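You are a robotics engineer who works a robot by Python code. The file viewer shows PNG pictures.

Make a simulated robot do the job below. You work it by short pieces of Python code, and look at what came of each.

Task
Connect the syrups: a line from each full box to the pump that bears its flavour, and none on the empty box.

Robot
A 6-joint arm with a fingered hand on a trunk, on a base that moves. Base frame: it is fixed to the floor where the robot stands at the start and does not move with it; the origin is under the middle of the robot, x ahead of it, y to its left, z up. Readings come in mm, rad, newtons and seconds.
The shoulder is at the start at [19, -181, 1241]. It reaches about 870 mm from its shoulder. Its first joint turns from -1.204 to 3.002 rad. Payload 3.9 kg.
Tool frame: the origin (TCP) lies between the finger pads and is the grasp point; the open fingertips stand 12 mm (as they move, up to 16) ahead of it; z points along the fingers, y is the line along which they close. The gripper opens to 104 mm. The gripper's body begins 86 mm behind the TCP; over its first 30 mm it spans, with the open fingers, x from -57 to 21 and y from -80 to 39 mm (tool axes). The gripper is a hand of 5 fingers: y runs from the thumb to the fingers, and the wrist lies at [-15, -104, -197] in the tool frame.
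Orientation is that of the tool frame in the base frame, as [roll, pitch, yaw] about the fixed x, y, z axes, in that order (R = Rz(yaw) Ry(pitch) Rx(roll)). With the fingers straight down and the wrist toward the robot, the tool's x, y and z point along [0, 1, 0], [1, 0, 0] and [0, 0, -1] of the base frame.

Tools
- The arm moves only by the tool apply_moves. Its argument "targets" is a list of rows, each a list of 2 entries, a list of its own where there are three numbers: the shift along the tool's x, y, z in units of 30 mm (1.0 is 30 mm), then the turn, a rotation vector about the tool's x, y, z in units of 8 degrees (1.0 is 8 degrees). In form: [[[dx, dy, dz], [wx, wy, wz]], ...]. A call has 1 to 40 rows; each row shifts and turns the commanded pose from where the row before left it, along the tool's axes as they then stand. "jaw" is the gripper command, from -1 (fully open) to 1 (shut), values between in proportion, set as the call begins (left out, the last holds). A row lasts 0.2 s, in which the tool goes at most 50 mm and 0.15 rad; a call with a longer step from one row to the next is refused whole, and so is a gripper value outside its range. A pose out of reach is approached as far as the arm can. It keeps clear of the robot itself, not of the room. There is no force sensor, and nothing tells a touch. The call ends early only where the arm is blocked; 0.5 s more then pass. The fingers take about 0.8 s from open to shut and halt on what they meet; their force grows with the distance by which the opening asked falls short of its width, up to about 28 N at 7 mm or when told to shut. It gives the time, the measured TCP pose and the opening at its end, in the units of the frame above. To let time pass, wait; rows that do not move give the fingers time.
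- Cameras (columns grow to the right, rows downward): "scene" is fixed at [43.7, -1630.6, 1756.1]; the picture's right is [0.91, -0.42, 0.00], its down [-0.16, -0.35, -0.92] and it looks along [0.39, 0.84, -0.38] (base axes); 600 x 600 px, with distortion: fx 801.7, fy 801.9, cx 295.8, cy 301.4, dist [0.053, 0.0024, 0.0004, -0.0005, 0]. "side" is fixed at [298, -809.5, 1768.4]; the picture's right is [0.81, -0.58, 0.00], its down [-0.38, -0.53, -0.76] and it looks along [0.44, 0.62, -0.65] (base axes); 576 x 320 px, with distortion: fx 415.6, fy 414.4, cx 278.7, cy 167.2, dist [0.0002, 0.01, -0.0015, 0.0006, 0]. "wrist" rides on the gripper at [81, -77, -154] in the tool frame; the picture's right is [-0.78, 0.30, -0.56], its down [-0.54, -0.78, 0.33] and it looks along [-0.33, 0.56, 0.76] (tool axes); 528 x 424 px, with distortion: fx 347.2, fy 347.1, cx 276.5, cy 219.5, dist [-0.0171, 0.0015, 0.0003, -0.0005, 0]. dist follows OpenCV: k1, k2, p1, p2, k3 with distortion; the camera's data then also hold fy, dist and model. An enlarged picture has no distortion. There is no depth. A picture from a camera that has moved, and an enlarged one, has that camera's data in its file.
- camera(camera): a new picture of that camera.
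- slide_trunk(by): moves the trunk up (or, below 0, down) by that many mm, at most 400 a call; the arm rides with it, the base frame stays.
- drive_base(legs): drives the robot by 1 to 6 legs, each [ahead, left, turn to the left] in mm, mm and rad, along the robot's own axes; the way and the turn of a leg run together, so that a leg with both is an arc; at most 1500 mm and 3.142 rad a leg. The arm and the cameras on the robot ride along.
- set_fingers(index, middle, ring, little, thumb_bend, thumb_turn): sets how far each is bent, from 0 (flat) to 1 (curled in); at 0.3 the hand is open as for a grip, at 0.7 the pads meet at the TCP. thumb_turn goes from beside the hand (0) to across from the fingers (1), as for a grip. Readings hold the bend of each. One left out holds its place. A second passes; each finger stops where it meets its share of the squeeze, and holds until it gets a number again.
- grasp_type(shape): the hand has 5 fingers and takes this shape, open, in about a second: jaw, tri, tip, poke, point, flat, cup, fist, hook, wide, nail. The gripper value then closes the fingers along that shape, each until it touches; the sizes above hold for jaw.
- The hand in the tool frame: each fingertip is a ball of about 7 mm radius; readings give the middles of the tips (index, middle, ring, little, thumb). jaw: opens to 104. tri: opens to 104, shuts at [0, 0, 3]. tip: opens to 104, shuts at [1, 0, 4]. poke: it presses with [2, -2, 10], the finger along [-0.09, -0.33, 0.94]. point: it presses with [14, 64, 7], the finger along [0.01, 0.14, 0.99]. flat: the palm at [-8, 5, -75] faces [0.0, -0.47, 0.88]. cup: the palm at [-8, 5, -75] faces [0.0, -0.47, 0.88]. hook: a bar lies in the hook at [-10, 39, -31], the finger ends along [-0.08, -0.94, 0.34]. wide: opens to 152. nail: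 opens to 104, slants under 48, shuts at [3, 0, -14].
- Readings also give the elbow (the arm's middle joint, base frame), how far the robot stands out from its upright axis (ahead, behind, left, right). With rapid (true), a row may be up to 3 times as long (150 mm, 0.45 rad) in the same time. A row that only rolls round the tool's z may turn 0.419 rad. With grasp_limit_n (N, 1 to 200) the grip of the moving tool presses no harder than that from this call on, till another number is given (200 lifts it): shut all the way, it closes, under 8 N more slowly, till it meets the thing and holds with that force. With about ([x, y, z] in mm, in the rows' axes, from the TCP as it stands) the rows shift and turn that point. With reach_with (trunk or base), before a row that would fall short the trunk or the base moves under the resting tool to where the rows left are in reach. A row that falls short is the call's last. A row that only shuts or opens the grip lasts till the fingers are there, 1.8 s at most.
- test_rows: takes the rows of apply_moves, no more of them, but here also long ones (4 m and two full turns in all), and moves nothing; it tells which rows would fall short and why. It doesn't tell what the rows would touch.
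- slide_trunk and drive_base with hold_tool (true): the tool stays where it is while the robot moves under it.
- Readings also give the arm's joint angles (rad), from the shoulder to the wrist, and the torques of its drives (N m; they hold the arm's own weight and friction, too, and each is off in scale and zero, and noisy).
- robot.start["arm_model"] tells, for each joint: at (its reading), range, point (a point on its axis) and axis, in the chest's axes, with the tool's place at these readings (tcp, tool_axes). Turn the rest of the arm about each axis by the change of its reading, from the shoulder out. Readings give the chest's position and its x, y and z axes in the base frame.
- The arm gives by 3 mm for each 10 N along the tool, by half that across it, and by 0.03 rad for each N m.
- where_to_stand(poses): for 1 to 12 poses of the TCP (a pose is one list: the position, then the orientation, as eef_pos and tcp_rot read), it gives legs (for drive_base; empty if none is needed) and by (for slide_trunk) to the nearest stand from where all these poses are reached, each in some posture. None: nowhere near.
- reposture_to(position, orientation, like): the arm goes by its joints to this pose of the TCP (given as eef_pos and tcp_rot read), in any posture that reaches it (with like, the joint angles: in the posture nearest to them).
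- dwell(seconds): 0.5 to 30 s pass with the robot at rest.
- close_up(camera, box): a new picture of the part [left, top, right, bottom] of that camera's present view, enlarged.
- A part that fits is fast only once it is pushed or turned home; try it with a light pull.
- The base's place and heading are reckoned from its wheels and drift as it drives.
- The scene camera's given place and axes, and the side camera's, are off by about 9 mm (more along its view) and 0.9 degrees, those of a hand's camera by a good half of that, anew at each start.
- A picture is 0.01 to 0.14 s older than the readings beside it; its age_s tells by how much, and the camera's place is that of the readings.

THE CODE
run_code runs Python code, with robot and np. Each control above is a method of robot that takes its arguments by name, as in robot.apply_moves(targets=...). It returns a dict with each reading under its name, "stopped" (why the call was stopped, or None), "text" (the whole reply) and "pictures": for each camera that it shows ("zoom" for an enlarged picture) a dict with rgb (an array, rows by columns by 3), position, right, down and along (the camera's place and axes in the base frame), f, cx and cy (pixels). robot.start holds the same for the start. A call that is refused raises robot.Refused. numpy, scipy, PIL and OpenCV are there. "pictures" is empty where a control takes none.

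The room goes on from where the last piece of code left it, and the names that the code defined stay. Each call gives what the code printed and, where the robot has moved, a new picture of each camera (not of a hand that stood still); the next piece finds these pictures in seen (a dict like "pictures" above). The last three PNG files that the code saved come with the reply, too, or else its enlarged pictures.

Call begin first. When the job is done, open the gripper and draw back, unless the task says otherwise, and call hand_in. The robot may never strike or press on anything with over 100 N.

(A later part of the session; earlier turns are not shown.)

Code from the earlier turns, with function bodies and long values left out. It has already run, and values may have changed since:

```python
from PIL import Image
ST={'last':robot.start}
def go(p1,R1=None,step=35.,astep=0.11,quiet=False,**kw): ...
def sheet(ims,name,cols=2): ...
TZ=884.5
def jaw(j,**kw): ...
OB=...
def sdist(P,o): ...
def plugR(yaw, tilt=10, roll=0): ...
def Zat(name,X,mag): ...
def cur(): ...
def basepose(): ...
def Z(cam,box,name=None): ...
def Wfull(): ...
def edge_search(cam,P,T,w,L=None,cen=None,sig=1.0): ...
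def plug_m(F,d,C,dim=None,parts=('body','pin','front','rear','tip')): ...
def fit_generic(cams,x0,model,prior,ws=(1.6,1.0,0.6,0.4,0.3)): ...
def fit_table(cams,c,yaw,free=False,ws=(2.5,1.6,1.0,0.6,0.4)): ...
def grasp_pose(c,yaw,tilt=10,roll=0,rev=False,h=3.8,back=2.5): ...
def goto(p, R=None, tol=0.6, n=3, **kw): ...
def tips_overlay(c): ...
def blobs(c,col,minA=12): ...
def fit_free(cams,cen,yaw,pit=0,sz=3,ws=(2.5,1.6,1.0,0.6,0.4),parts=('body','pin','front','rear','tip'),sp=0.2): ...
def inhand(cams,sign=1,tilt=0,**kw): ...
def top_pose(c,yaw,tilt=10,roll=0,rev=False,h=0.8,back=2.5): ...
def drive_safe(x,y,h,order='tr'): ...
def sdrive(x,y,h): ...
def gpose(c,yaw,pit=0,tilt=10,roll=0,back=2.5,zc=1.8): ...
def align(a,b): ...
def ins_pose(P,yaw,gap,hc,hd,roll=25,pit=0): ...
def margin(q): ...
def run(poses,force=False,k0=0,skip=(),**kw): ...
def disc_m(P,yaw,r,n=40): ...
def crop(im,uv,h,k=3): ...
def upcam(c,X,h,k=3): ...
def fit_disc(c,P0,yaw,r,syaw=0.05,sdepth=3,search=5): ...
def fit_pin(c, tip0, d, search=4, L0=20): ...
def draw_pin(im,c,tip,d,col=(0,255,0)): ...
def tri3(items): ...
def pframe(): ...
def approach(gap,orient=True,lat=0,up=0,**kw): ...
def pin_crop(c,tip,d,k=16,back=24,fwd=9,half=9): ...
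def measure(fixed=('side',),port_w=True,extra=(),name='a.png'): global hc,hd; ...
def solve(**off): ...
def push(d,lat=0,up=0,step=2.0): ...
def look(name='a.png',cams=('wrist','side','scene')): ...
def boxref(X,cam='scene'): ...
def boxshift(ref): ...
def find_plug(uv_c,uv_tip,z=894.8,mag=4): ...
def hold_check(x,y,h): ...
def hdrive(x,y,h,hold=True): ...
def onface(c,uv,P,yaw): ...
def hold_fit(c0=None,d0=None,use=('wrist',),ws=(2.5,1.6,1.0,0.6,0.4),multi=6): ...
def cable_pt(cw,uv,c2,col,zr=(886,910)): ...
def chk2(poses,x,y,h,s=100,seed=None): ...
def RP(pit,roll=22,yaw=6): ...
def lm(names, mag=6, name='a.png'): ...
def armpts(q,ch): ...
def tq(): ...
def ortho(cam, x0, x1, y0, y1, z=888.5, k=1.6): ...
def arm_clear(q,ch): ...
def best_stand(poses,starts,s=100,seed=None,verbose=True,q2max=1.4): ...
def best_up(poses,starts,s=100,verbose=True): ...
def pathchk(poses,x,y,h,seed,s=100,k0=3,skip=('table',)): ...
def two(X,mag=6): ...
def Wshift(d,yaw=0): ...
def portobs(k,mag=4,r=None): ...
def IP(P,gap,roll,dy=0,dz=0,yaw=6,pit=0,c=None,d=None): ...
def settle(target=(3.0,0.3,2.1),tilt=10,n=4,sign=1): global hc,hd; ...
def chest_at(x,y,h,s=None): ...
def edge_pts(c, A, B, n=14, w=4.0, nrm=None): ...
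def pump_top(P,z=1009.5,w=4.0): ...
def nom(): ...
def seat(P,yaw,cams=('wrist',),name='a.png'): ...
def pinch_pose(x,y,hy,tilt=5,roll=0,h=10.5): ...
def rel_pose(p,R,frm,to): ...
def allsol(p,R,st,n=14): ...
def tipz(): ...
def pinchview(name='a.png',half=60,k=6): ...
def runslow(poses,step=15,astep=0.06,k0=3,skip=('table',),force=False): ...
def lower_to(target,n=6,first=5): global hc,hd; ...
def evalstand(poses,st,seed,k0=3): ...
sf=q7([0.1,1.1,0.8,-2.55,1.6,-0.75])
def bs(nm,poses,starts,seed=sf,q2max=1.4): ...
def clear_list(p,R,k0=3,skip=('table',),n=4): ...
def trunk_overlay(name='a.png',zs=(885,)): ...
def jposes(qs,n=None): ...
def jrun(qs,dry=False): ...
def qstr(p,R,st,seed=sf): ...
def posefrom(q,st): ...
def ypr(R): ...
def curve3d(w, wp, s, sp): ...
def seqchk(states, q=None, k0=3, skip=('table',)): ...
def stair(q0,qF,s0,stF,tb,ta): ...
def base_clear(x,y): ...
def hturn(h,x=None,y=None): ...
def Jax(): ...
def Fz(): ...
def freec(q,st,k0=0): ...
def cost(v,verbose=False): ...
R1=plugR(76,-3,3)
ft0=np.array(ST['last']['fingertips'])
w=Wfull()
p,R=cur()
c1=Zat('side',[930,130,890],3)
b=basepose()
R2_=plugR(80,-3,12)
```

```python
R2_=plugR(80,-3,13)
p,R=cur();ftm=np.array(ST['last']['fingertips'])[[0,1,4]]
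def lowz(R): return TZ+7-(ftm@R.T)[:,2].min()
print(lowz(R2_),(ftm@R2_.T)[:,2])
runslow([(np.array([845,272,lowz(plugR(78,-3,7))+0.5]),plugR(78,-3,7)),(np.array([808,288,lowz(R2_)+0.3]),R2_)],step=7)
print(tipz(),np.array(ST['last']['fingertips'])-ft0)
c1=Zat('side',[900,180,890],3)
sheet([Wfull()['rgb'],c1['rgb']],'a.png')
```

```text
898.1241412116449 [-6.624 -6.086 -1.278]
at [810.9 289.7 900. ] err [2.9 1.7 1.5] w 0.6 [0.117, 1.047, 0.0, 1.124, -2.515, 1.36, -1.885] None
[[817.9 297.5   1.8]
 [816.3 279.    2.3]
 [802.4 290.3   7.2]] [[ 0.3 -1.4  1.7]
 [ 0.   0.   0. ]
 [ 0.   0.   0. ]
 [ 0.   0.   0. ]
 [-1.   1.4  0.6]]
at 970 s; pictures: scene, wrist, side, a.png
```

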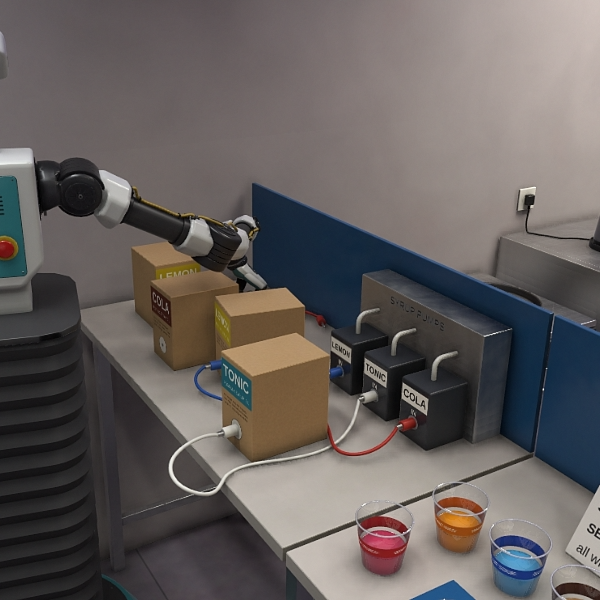

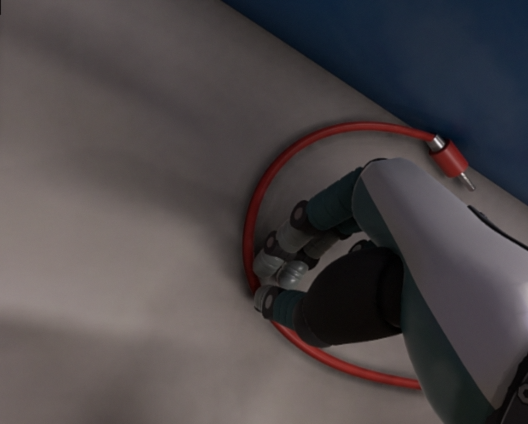

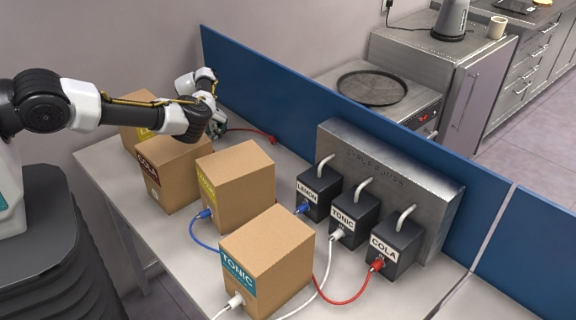

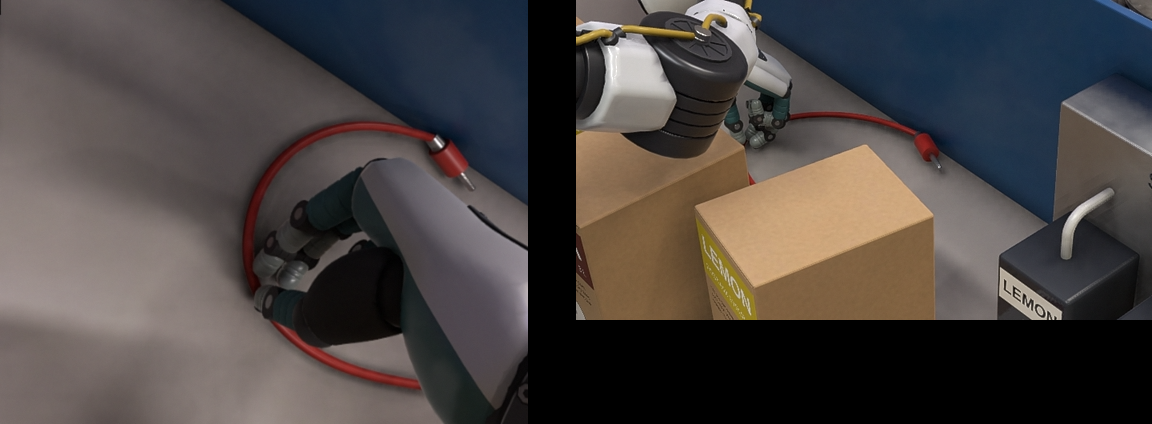

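```python
Image.fromarray(ortho(Wfull(),700,1020,0,450,888.1,1.6)).save('a.png')
p,R=cur()
runslow([(p+[2,-10,1],R),(p+[6,-16,25],R),(p+[10,-20,90],R)],step=10)
Image.fromarray(ortho(Wfull(),700,1020,0,450,888.1,1.6)).save('b.png')
```

```text
at [819.3 270.8 985.9] err [-1.6  1.1 -4.1] w 0.8 [-0.052, 1.332, 0.0, 1.272, -2.206, 1.393, -1.801] None
at 973 s; pictures: scene, wrist, side, a.png, b.png
```

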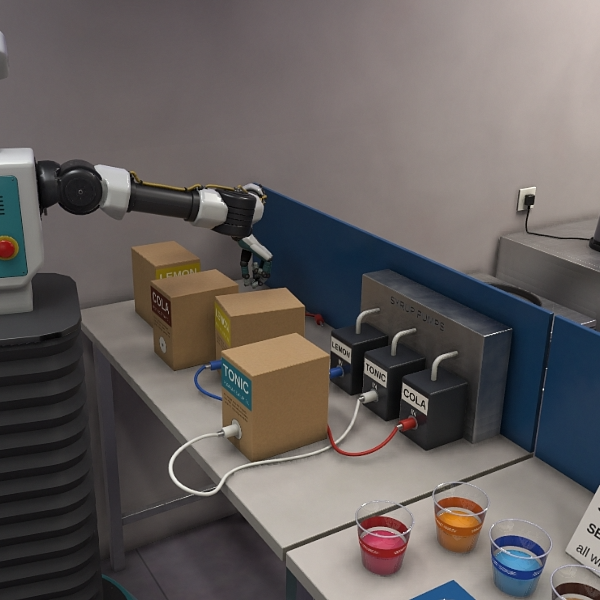

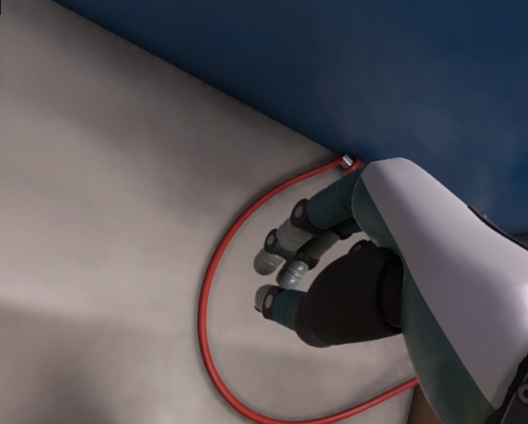

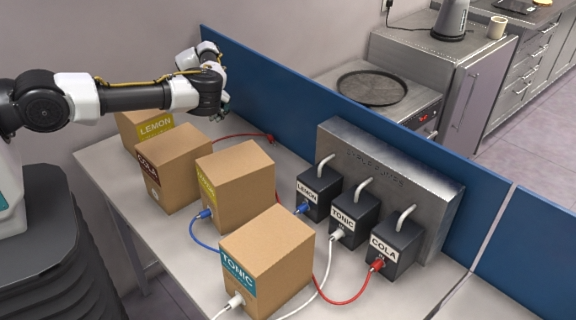

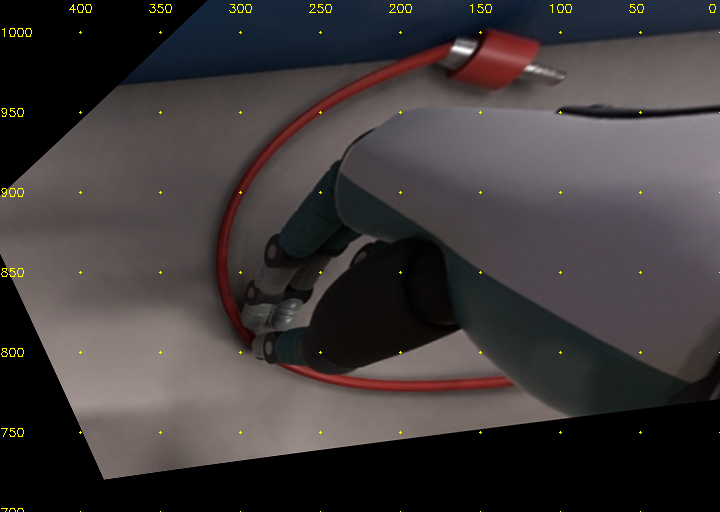

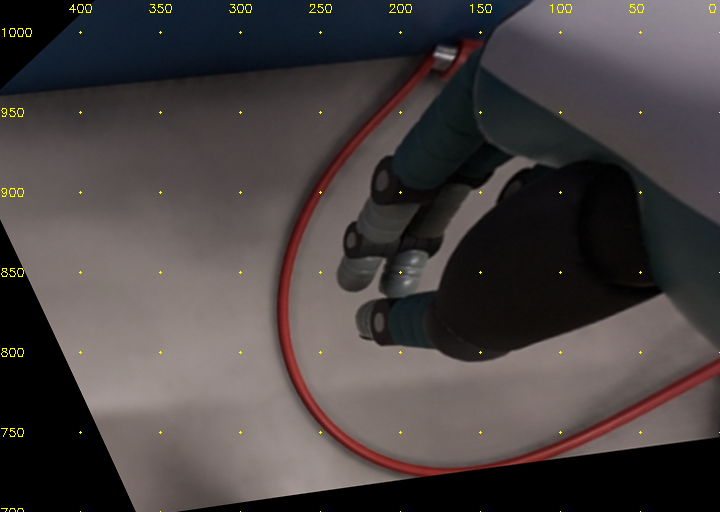

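```python
for x,y,hy,tilt,roll in ((880,262,-22,10,4),(880,262,-15,10,4),(870,266,-16,8,4),(870,266,-16,12,6),(860,269,-12,6,4),(890,257,-26,15,6)):
    p,R=pinch_pose(x,y,hy,tilt,roll);print((x,y,hy,tilt,roll),clear_list(p,R,3,n=3),[qstr(p,R,st) for st in ((150,110,1.42),(130,120,1.5))])
```

```text
(880, 262, -22, 10, 4) [(-2, 'cam', 'part'), (132, 'palm2', 'far'), (150, 'mcpL', 'cola')] ['--', '--']
(880, 262, -15, 10, 4) [(3, 'cam', 'part'), (131, 'palm2', 'far'), (146, 'mcpL', 'cola')] ['--', '--']
(870, 266, -16, 8, 4) [(6, 'cam', 'part'), (124, 'palm2', 'far'), (141, 'mcpL', 'cola')] ['--', '--']
(870, 266, -16, 12, 6) [(20, 'cam', 'part'), (116, 'wrist', 'far'), (137, 'mcpL', 'cola')] ['[ 0.58  0.95  0.45 -2.86  1.68 -0.61] cl  46 sg 31 m0.00', '[ 0.55  1.04  0.29 -2.79  1.57 -0.67] cl  61 sg 16 m0.07']
(860, 269, -12, 6, 4) [(13, 'cam', 'part'), (116, 'palm2', 'far'), (134, 'mcpL', 'cola')] ['--', '--']
(890, 257, -26, 15, 6) [(3, 'cam', 'part'), (136, 'palm2', 'far'), (154, 'palm2', 'cola')] ['--', '--']
at 973 s; pictures: none, as the robot has not moved
```

```python
def wall_clear(x,y,h):
    d=sdist(np.array([[x,y,TZ-10]]),OB['wall'])[0];dl=h-np.radians(96);return d-324*abs(np.cos(dl))-284*abs(np.sin(dl))
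PP=[pinch_pose(866,267,-14,13,6,60),pinch_pose(866,267,-14,13,6,12),pinch_pose(805,305,8,10,12,35),pinch_pose(760,335,45,8,16,65),pinch_pose(775,335,85,5,16,55),pinch_pose(870,310,108,5,10,14)]
for p,R in PP: print(p,clear_list(p,R,3,n=2))
res=[]
for x in (110,140,170,200):
    for y in (60,90,120,150):
        for h in (1.35,1.45,1.55,1.65,1.75):
            if wall_clear(x,y,h)<15 or base_clear(x,y)<45: continue
            e,m,sg,ac,bc=evalstand(PP[:5],(x,y,h),sf)
            if e<1: res.append((min(m/0.25,sg/35,ac[0]/35),x,y,h,m,sg,ac,round(wall_clear(x,y,h))))
res.sort(reverse=True)
for r in res[:8]:print(r)
```

```text
[866.  267.  944.5] [(28, 'cam', 'part'), (113, 'palm2', 'far')]
[866.  267.  896.5] [(28, 'cam', 'part'), (106, 'wrist', 'far')]
[805.  305.  919.5] [(42, 'wrist', 'far'), (94, 'cam', 'part')]
[760.  335.  949.5] [(22, 'neck', 'far'), (99, 'palm2', 'cola')]
[775.  335.  939.5] [(42, 'neck2', 'far'), (102, 'wrist', 'cola')]
[870.  310.  898.5] [(45, 'pipM', 'part'), (87, 'wrist', 'far')]
(np.float64(0.48), 170, 90, 1.45, np.float64(0.12), 23, (38.0, 'el', 'cola'), 50)
at 973 s; pictures: none, as the robot has not moved
```

```python
for st in ((170,90,1.45),(170,120,1.45),(170,130,1.5),(150,120,1.5),(180,130,1.4)):
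    print(st,round(wall_clear(*st)),round(base_clear(*st[:2])))
    for p,R in PP: print('    ',qstr(p,R,st))
print(basepose())
```

```text
(170, 90, 1.45) 50 72
     [ 0.34  1.05  0.83 -2.62  1.89 -0.47] cl  60 sg 57 m0.12
     [ 0.41  0.97  0.67 -2.73  1.77 -0.51] cl  38 sg 51 m0.13
     [ 0.06  1.08  1.2  -2.41  1.75 -0.52] cl  51 sg 72 m0.26
     [-0.19  1.3   1.5  -2.2   1.49 -0.86] cl 101 sg 51 m0.52
     [-0.46  1.5   1.44 -1.99  1.   -1.51] cl 111 sg 22 m0.69
     [-0.34  1.29  1.04 -1.92  0.71 -2.36] cl  77 sg 51 m0.64
(170, 120, 1.45) 20 68
     [ 0.17  1.14  0.91 -2.44  1.85 -0.42] cl  57 sg 56 m0.16
     [ 0.24  1.04  0.78 -2.57  1.76 -0.46] cl  45 sg 56 m0.25
     [-0.11  1.19  1.27 -2.25  1.66 -0.45] cl  74 sg 62 m0.35
     --
     --
     [-0.66  1.44  1.09 -1.67  0.52 -2.31] cl  75 sg 24 m0.49
(170, 130, 1.5) 21 67
     [-0.07  1.25  0.94 -2.19  1.75 -0.34] cl  54 sg 46 m0.26
     [ 0.05  1.12  0.82 -2.37  1.7  -0.4 ] cl  57 sg 54 m0.31
     [-0.39  1.36  1.29 -1.99  1.47 -0.35] cl 113 sg 38 m0.54
     --
     --
     --
(150, 120, 1.5) 29 88
     [ 0.12  1.19  0.8  -2.38  1.78 -0.46] cl  59 sg 47 m0.23
     [ 0.23  1.08  0.65 -2.53  1.69 -0.52] cl  50 sg 46 m0.32
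     [-0.24  1.28  1.19 -2.11  1.54 -0.46] cl  94 sg 49 m0.47
     --
     --
     --
(180, 130, 1.4) 2 57
     [ 0.2   1.1   0.98 -2.5   1.89 -0.41] cl  57 sg 62 m0.11
     [ 0.25  1.    0.85 -2.61  1.8  -0.45] cl  40 sg 63 m0.21
     [-0.05  1.13  1.32 -2.34  1.72 -0.47] cl  61 sg 69 m0.28
     [-0.34  1.41  1.6  -2.12  1.39 -0.77] cl 101 sg 36 m0.62
     --
     [-0.52  1.38  1.14 -1.84  0.61 -2.28] cl  74 sg 38 m0.63
[152.01   35.799   1.414]
at 973 s; pictures: none, as the robot has not moved
```

```python
b=basepose();stP=np.array([165,105,1.45])
pa,Ra=pinch_pose(835,285,15,8,10,75)
seqchk([(pa,Ra,b),(None,None,stP),(*pinch_pose(862,267,-14,13,6,50),stP),(*pinch_pose(866,267,-14,13,6,12),stP),
 (*pinch_pose(805,305,8,8,12,32),stP),(*pinch_pose(765,345,45,0,18,55),stP),(*pinch_pose(785,365,80,0,16,35),stP),(*pinch_pose(850,355,100,0,10,14),stP)])
```

```text
[835. 285. 960.] [152.01  35.8    1.41] e 0.0 m 0.11 sg 58 b 95 [ 0.44  0.97  0.98 -2.75  1.83 -0.92] (67.3, 'cam', 'part') (56.4, 'el', 'cola')
[835. 285. 960.] [165.   105.     1.45] e 0.0 m 0.17 sg 47 b 74 [-0.11  1.3   1.21 -2.19  1.65 -0.66] (67.3, 'cam', 'part') (59.5, 'el', 'cola')
[862. 267. 934.] [165.   105.     1.45] e 0.0 m 0.16 sg 52 b 74 [ 0.27  1.07  0.84 -2.56  1.85 -0.46] (31.7, 'cam', 'part') (63.5, 'fore', 'part')
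[866. 267. 896.] [165.   105.     1.45] e 0.0 m 0.17 sg 52 b 74 [ 0.35  1.    0.7  -2.67  1.75 -0.51] (27.7, 'cam', 'part') (40.3, 'el', 'cola')
[805. 305. 916.] [165.   105.     1.45] e 0.0 m 0.24 sg 58 b 74 [ 0.01  1.12  1.18 -2.34  1.71 -0.55] (35.3, 'cam', 'part') (40.5, 'el', 'cola')
[765. 345. 940.] [165.   105.     1.45] e 0.0 m 0.31 sg 60 b 74 [-0.07  1.22  1.34 -2.2   1.57 -1.1 ] (41.7, 'neck2', 'far') (62.3, 'el', 'cola')
[785. 365. 920.] [165.   105.     1.45] e 0.0 m 0.46 sg 61 b 74 [-0.05  1.17  1.28 -2.31  1.34 -1.71] (39.5, 'wrist', 'far') (71.4, 'el', 'cola')
[850. 355. 898.] [165.   105.     1.45] e 0.0 m 0.55 sg 69 b 74 [-0.06  1.16  1.08 -2.3   1.02 -2.17] (41.1, 'wrist', 'far') (65.1, 'el', 'cola')
at 973 s; pictures: none, as the robot has not moved
```

```python
jaw(0.35)
pa,Ra=pinch_pose(830,275,25,10,12,80)
if runslow([(pa,Ra)],step=25,astep=0.12):
    if hturn(1.45,165,105):
        runslow([pinch_pose(855,267,-12,13,7,45)],step=15,astep=0.08)
        print(basepose(),tipz());pinchview()
```

```text
jaw 0.35 w 30.4 [0.57, 0.57, 0.95, 0.96, 0.58, 1.0] [[8.7, 23.6, 4.0], [-9.0, 24.6, 3.9], [-25.3, -6.6, -54.9], [-35.8, -7.8, -61.9], [0.1, -24.8, 2.7]]
at [828.7 275.3 963.4] err [-1.3  0.3 -1.1] w 30.4 [0.185, 1.114, 0.0, 1.189, -2.513, 1.717, -0.888] None
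hold check err 41.0 marg 0.30 sing 2 base 74 (73.9, 'el', 'cola') [-0.56  1.6   1.35 -1.84  1.27 -0.56]
NO DRIVE
at 977 s; pictures: scene, wrist, side
```

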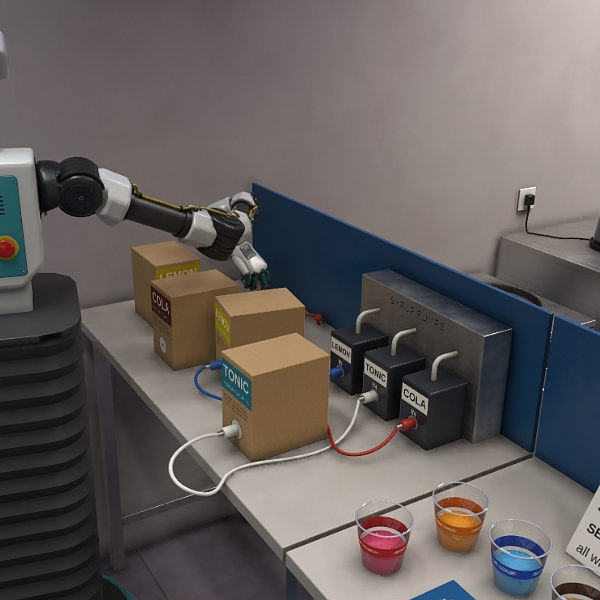

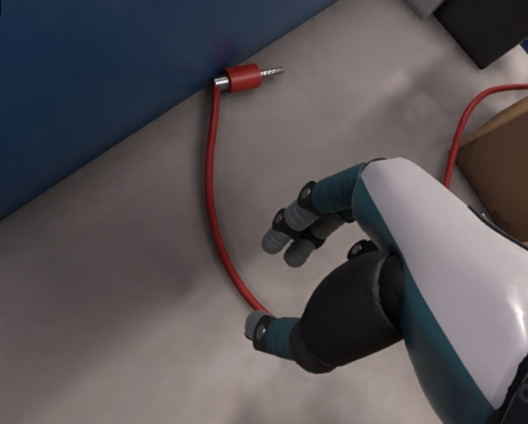

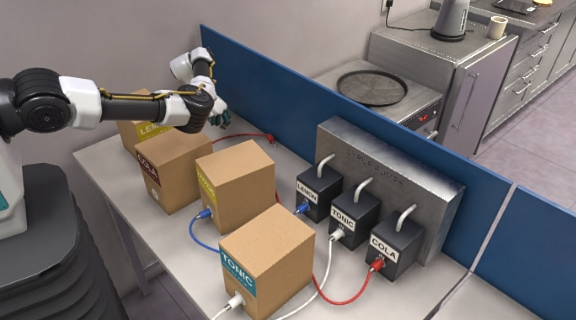

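```python
b=basepose()
seqchk([(None,None,b+[5,25,0.01]),(*pinch_pose(840,278,5,10,10,55),b+[5,25,0.01]),(None,None,stP),(*pinch_pose(855,267,-12,13,7,45),stP)])
if hturn(b[2]+0.01,b[0]+5,b[1]+25) and runslow([pinch_pose(840,278,5,10,10,55)],step=15,astep=0.08) and hturn(1.45,165,105):
    runslow([pinch_pose(855,267,-12,13,7,45)],step=15,astep=0.08)
    print(basepose(),tipz());pinchview()
```

```text
[829. 275. 963.] [157.01  60.8    1.42] e 0.0 m 0.29 sg 62 b 87 [ 0.05  1.2   1.24 -2.38  1.66 -0.82] (72.8, 'neck2', 'far') (70.9, 'el', 'cola')
[840. 278. 940.] [157.01  60.8    1.42] e 0.0 m 0.20 sg 64 b 87 [ 0.32  1.02  0.98 -2.64  1.81 -0.71] (60.1, 'cam', 'part') (52.2, 'el', 'cola')
[840. 278. 940.] [165.   105.     1.45] e 0.0 m 0.21 sg 57 b 74 [-0.03  1.21  1.13 -2.28  1.7  -0.55] (60.1, 'cam', 'part') (55.1, 'el', 'cola')
[855. 267. 930.] [165.   105.     1.45] e 0.0 m 0.18 sg 58 b 74 [ 0.2   1.09  0.91 -2.49  1.82 -0.43] (41.1, 'cam', 'part') (63.0, 'el', 'cola')
hold check err 0.0 marg 0.30 sing 59 base 87 (73.9, 'el', 'cola') [ 0.    1.23  1.24 -2.33  1.63 -0.8 ]
  base [157.55  63.43   1.43] tool [829.3 273.6 964.4] None
at [839.5 279.  939.7] err [-0.5  1.   0.2] w 30.4 [0.272, 1.044, 0.0, 1.011, -2.587, 1.798, -0.682] None
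hold check err 0.0 marg 0.22 sing 58 base 74 (56.0, 'el', 'cola') [-0.01  1.2   1.12 -2.3   1.7  -0.56]
  base [164.09 106.76   1.45] tool [840.8 281.8 937.8] None
at [854.1 265.4 929.5] err [-0.9 -1.6 -0. ] w 30.4 [0.192, 1.093, 0.0, 0.93, -2.492, 1.829, -0.421] None
[163.028 102.45    1.451] [[858.6 240.8  33.1]
 [841.6 243.8  29.1]
 [859.9 289.6  38.5]]
at 982 s; pictures: scene, wrist, side, a.png
```

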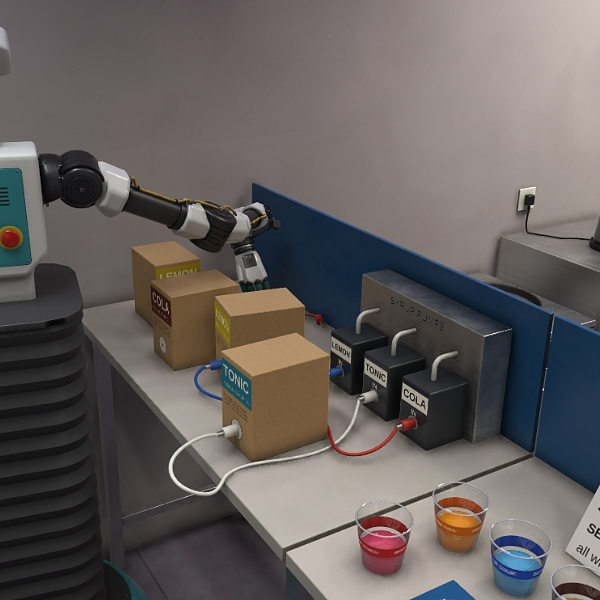

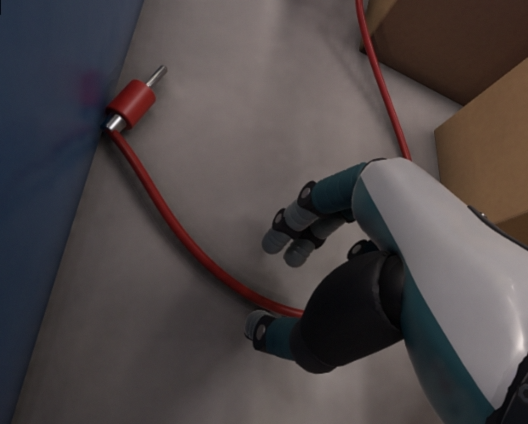

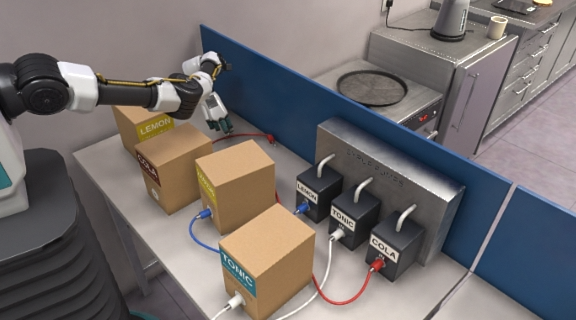

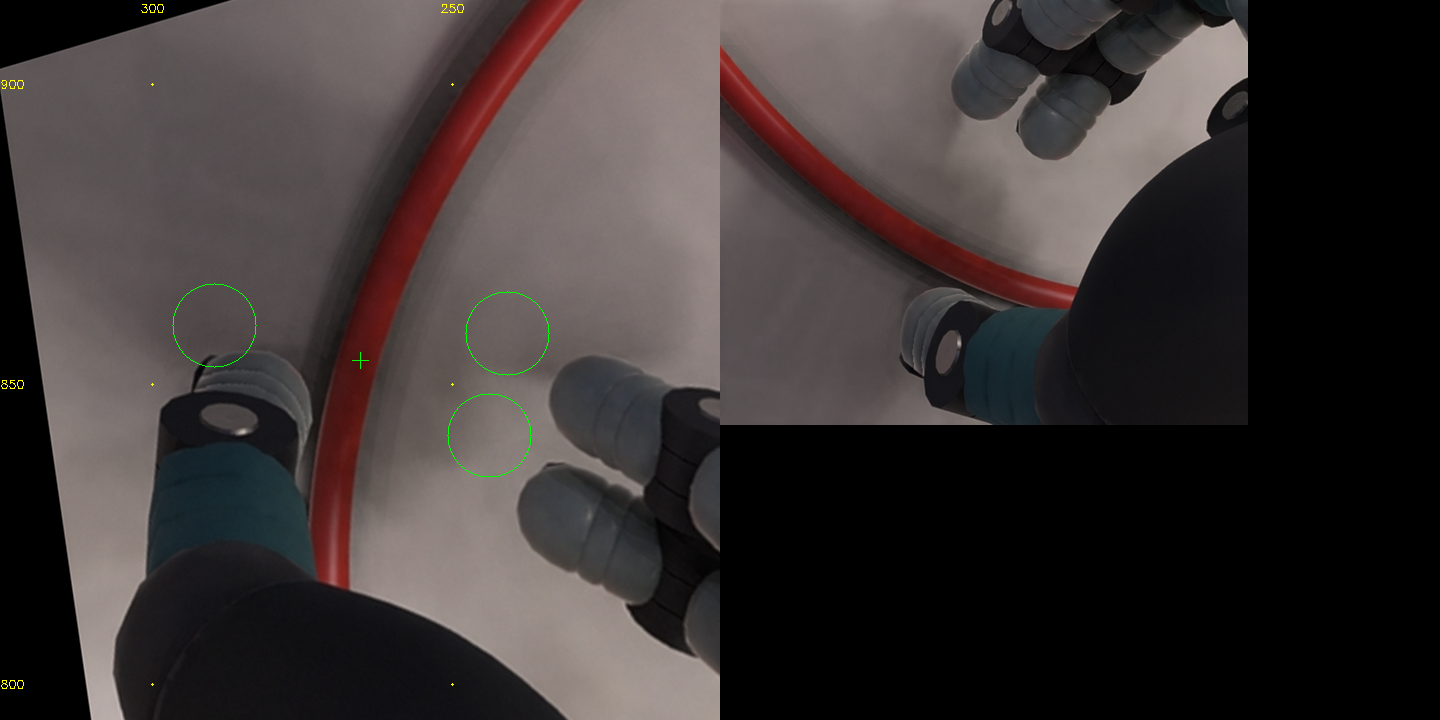

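```python
b=basepose();ftc=np.array([[8.7,11,4.2],[-9,11,4.4],[0.1,-11.5,3.0]])
for x,tilt,roll in ((850,7,3),(850,9,1),(846,6,0),(850,10,0)):
    p,R=pinch_pose(x,267,-11,tilt,roll,12);z=(ftc@R.T)[:,2]
    print(x,tilt,roll,(z-z.min()).round(1),clear_list(p,R,3,n=1),[qstr(p,R,st) for st in (b,(165,115,1.5))])
print(wall_clear(165,115,1.5))
```

```text
850 7 3 [2.4 0.  3.7] [(25, 'cam', 'part')] ['[ 0.4   0.98  0.65 -2.7   1.8  -0.64] cl  39 sg 48 m0.16', '[ 0.2   1.07  0.73 -2.48  1.78 -0.57] cl  51 sg 51 m0.23']
850 9 1 [3.  0.  3.2] [(29, 'cam', 'part')] ['[ 0.42  0.96  0.65 -2.77  1.82 -0.62] cl  37 sg 48 m0.09', '[ 0.22  1.05  0.73 -2.56  1.81 -0.56] cl  47 sg 52 m0.20']
846 6 0 [2.  0.  2.3] [(24, 'cam', 'part')] ['[ 0.48  0.95  0.58 -2.8   1.83 -0.68] cl  41 sg 42 m0.06', '[ 0.27  1.04  0.67 -2.58  1.83 -0.62] cl  48 sg 48 m0.18']
850 10 0 [3.3 0.  3. ] [(31, 'cam', 'part')] ['[ 0.44  0.95  0.64 -2.81  1.83 -0.62] cl  36 sg 48 m0.05', '[ 0.24  1.04  0.73 -2.6   1.82 -0.55] cl  45 sg 52 m0.19']
35.43172965683059
at 982 s; pictures: none, as the robot has not moved
```

```python
pp,Rp=pinch_pose(843,268.5,-9,4.5,-1,12);print((ftc@Rp.T)[:,2].round(1),clear_list(pp,Rp,3,n=2),qstr(pp,Rp,(165,118,1.51)),wall_clear(165,118,1.51))
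runslow([pinch_pose(843,268.5,-9,7,3,40)],step=10)
if hturn(1.51,165,118):
    runslow([(pp+[0,0,10],Rp)],step=8)
    print(basepose(),tipz());pinchview()
```

```text
[-3.3 -4.9 -3.2] [(24, 'cam', 'part'), (103, 'palm2', 'far')] [ 0.24  1.05  0.68 -2.56  1.83 -0.65] cl  50 sg 48 m0.17 34.69716825966938
at [843.7 268.6 924.5] err [ 0.7  0.1 -0. ] w 30.4 [0.307, 1.038, 0.0, 0.829, -2.599, 1.906, -0.592] None
hold check err 0.0 marg 0.11 sing 52 base 73 (53.7, 'el', 'cola') [ 0.07  1.16  0.87 -2.33  1.82 -0.52]
  base [164.97 117.43   1.5 ] tool [843.2 267.4 924.9] None
at [843.  268.8 906.5] err [ 0.   0.3 -0. ] w 30.4 [0.199, 1.077, 0.0, 0.757, -2.513, 1.868, -0.623] None
[165.066 120.67    1.501] [[848.3 244.   12.1]
 [830.7 245.7  10.8]
 [847.1 293.2  11.8]]
at 986 s; pictures: scene, wrist, side, a.png
```

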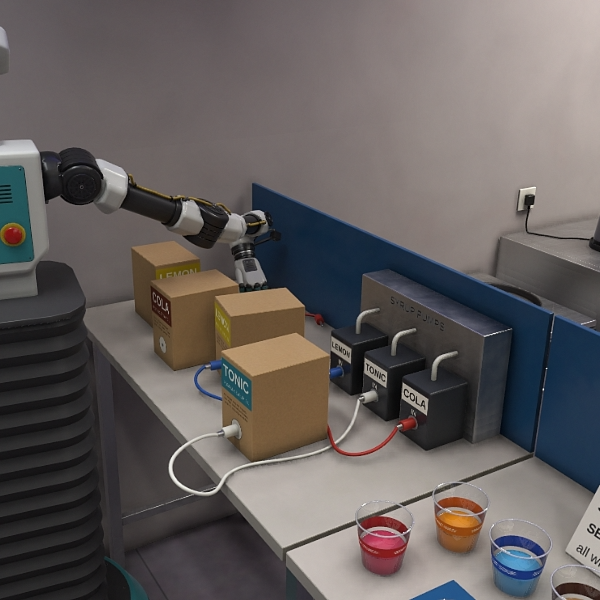

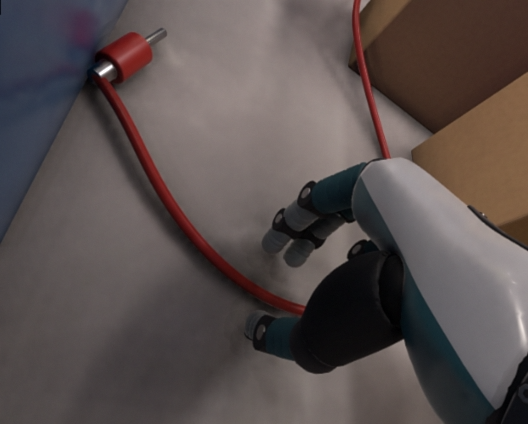

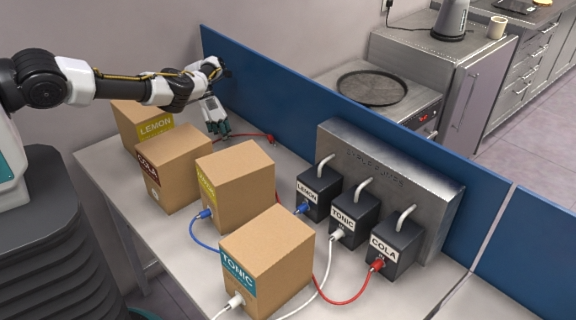

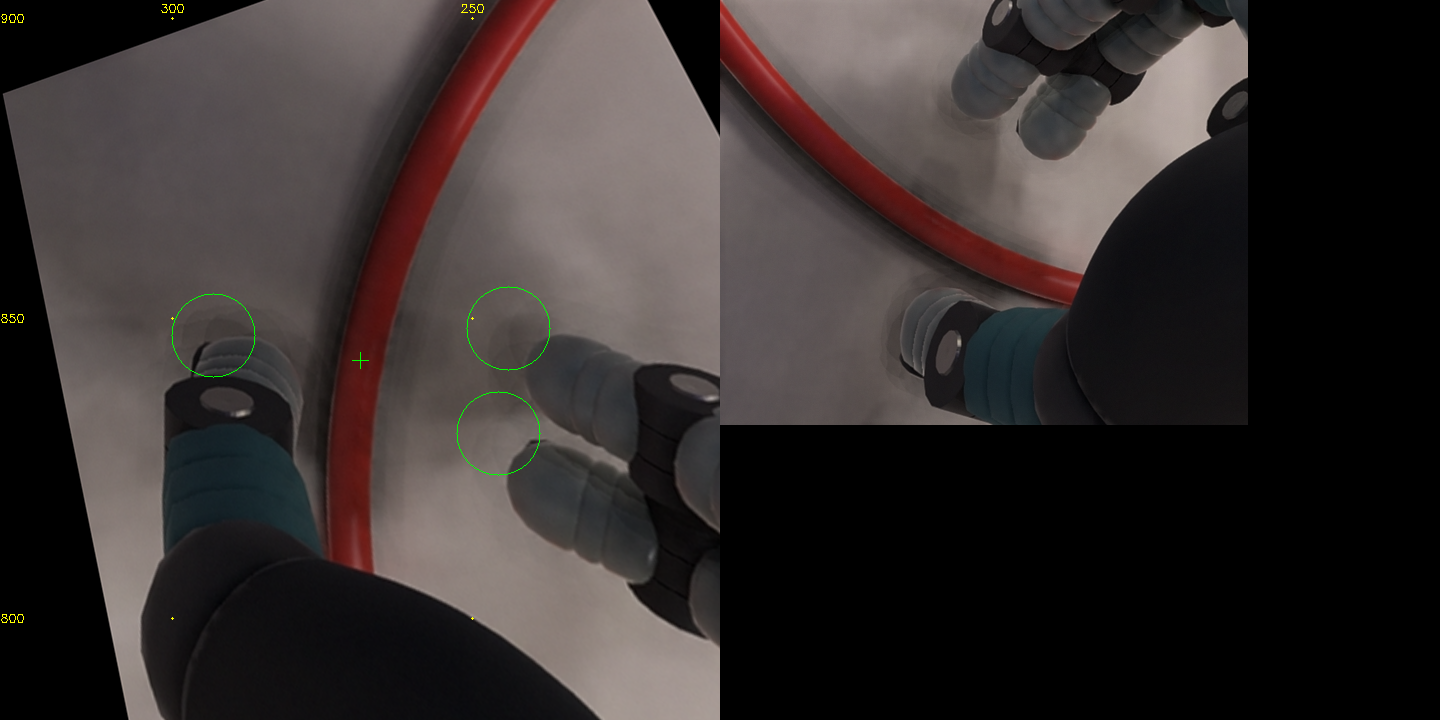

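```python
p,R=cur();ft0=np.array(ST['last']['fingertips']);tau0=np.array(ST['last']['joint torques'])
go(p-[0,0,9],R,step=3,quiet=True);print(tipz()[:,2]);tq()
for k in range(3):
    z=tipz()[:,2]
    if z.mean()<0.2 or np.abs(np.array(ST['last']['fingertips'])-ft0)[[0,1,4]].max()>0.8:break
    go(cur()[0]-[0,0,min(z.mean()+0.3,2.5)],R,step=3,quiet=True);print(tipz()[:,2]);tq()
jaw(1.0,grasp_limit_n=12);print(tipz());pinchview()
```

```text
[2.9 1.6 2.6]
   tau-tau0 [-0.51  0.51 -0.18  0.4   0.17 -0.21  0.06] [8.7, 23.6, 4.0] [-9.0, 24.6, 3.9] [0.1, -24.8, 2.7]
[ 0.3 -1.   0. ]
   tau-tau0 [ 0.15 -0.54 -0.02 -0.35  0.01 -0.25 -0.05] [8.7, 23.6, 4.0] [-9.0, 24.6, 3.9] [0.1, -24.8, 2.7]
jaw 1.0 w 11.5 [0.66, 0.63, 0.95, 0.96, 0.65, 1.0] [[9.9, 10.5, 4.8], [-9.0, 15.8, 4.6], [-25.3, -6.6, -54.9], [-35.8, -7.8, -61.9], [0.0, -14.8, 3.8]]
[[852.3 255.4  -0.6]
 [832.8 253.   -1.9]
 [846.3 281.9  -0.9]]
at 989 s; pictures: scene, wrist, side, a.png
```

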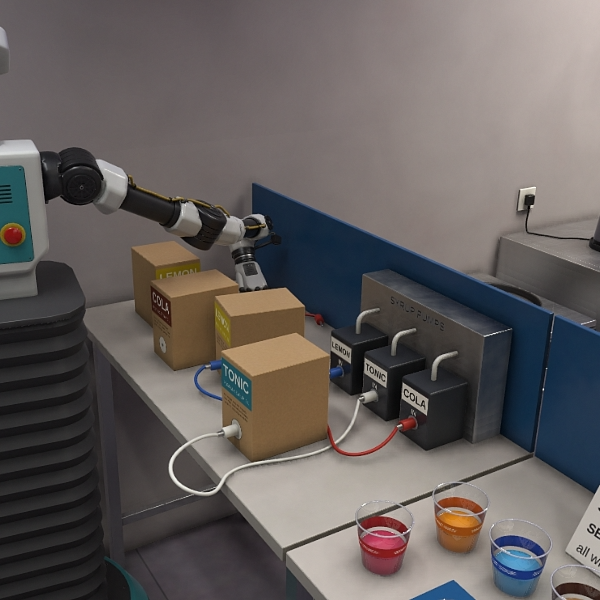

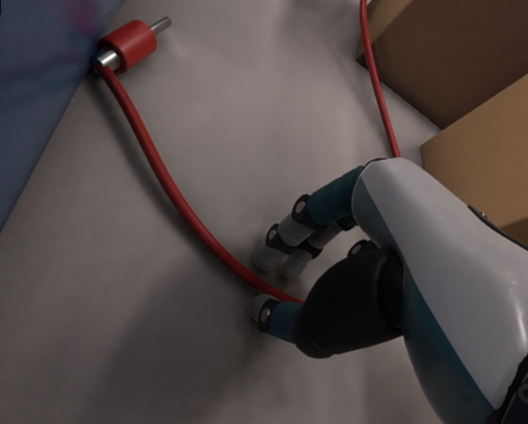

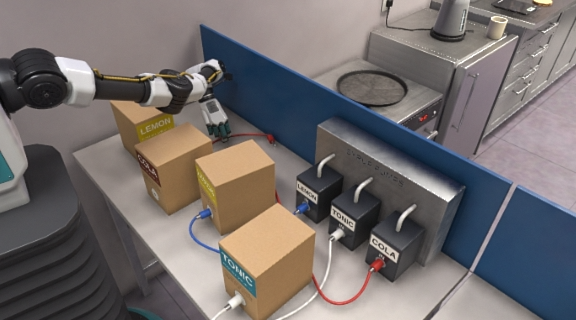

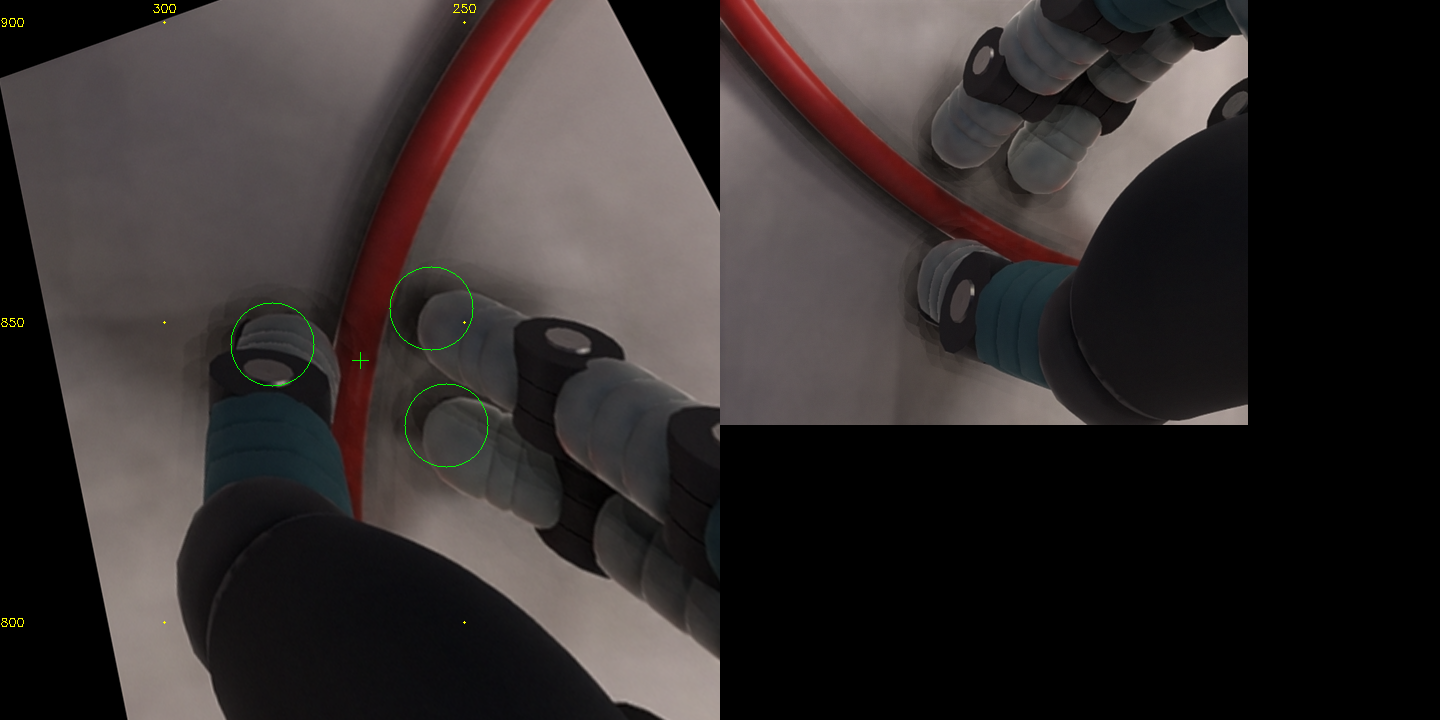

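```python
p,R=cur();go(p+[0,0,1.3],R,step=3,quiet=True);print(tipz()[:,2],ST['last']['grip_width'])
if ST['last']['grip_width']>6.5:
    jaw(0.7);jaw(1.0,grasp_limit_n=12)
print(tipz());tq();pinchview()
```

```text
[ 2.1 -0.2  1.5] 0.0
[[851.6 264.3   2.1]
 [833.8 265.1  -0.2]
 [845.1 277.1   1.5]]
   tau-tau0 [-0.82 -1.6   0.08 -0.5   0.05 -0.37 -0.04] [8.6, 3.2, 4.1] [-9.3, 5.1, 5.0] [0.2, -8.5, 3.9]
at 991 s; pictures: scene, wrist, side, a.png
```

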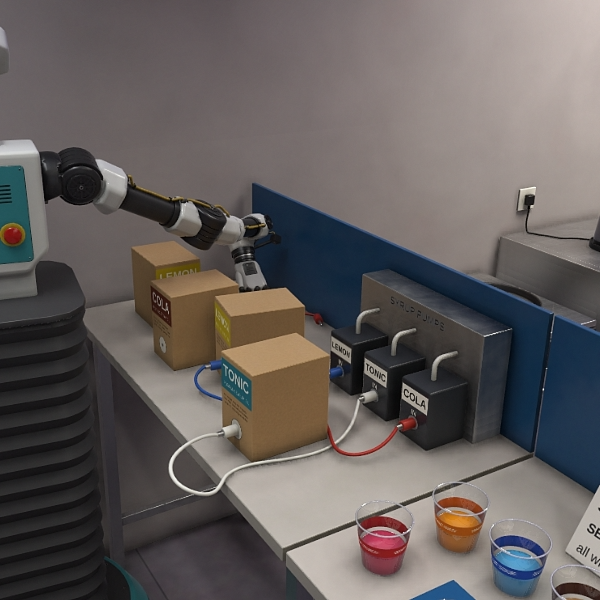

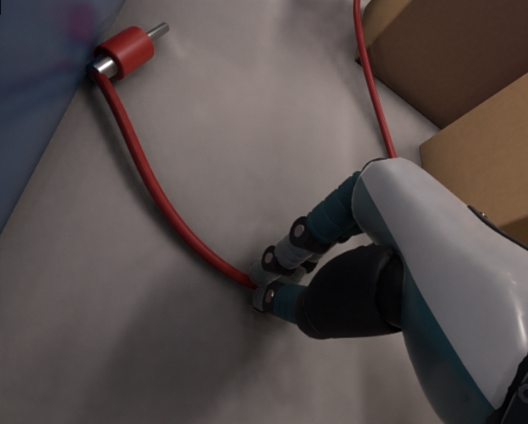

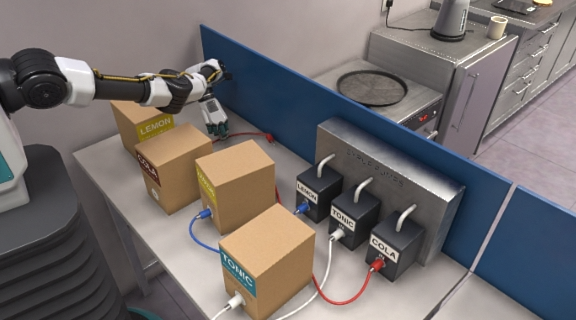

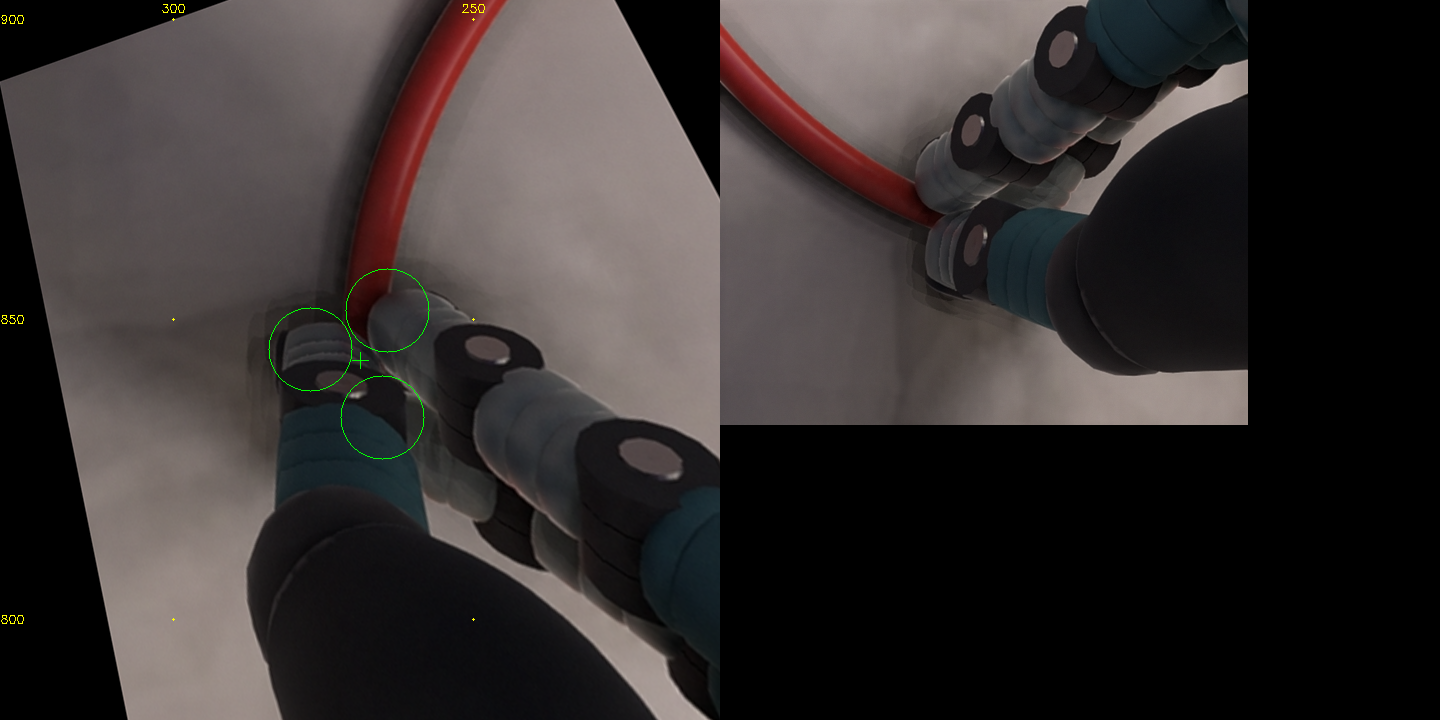

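```python
jaw(0.62);p,R=cur();print(tipz())
R=plugR(-9,2,-1);print(clear_list(p,R,3,n=1))
ftm=np.array(ST['last']['fingertips'])[[0,1,4]];z=(ftm@R.T)[:,2];print(z)
tau0=np.array(ST['last']['joint torques'])
go([p[0]-1,p[1]-0.5,TZ+7-z.mean()-0.3],R,step=3,quiet=True);print(tipz());tq();pinchview()
```

```text
jaw 0.62 w 22.9 [0.62, 0.62, 0.95, 0.96, 0.61, 1.0] [[8.4, 17.1, 4.1], [-8.8, 17.0, 3.0], [-24.3, -6.5, -54.7], [-35.8, -8.5, -62.2], [0.0, -19.2, 3.0]]
[[849.7 250.6   1.2]
 [832.7 253.3   0.9]
 [846.9 287.8   0.9]]
[(16, 'cam', 'part')]
[-3.505 -3.008 -3.333]
[[847.7 249.6  -0.1]
 [830.5 254.   -0.8]
 [844.  285.5  -0.2]]
   tau-tau0 [-0.29 -0.42 -0.16  0.33  0.19 -0.01  0.02] [8.8, 17.7, 4.3] [-8.9, 16.1, 4.4] [-0.6, -17.2, 3.6]
at 993 s; pictures: scene, wrist, side, a.png
```

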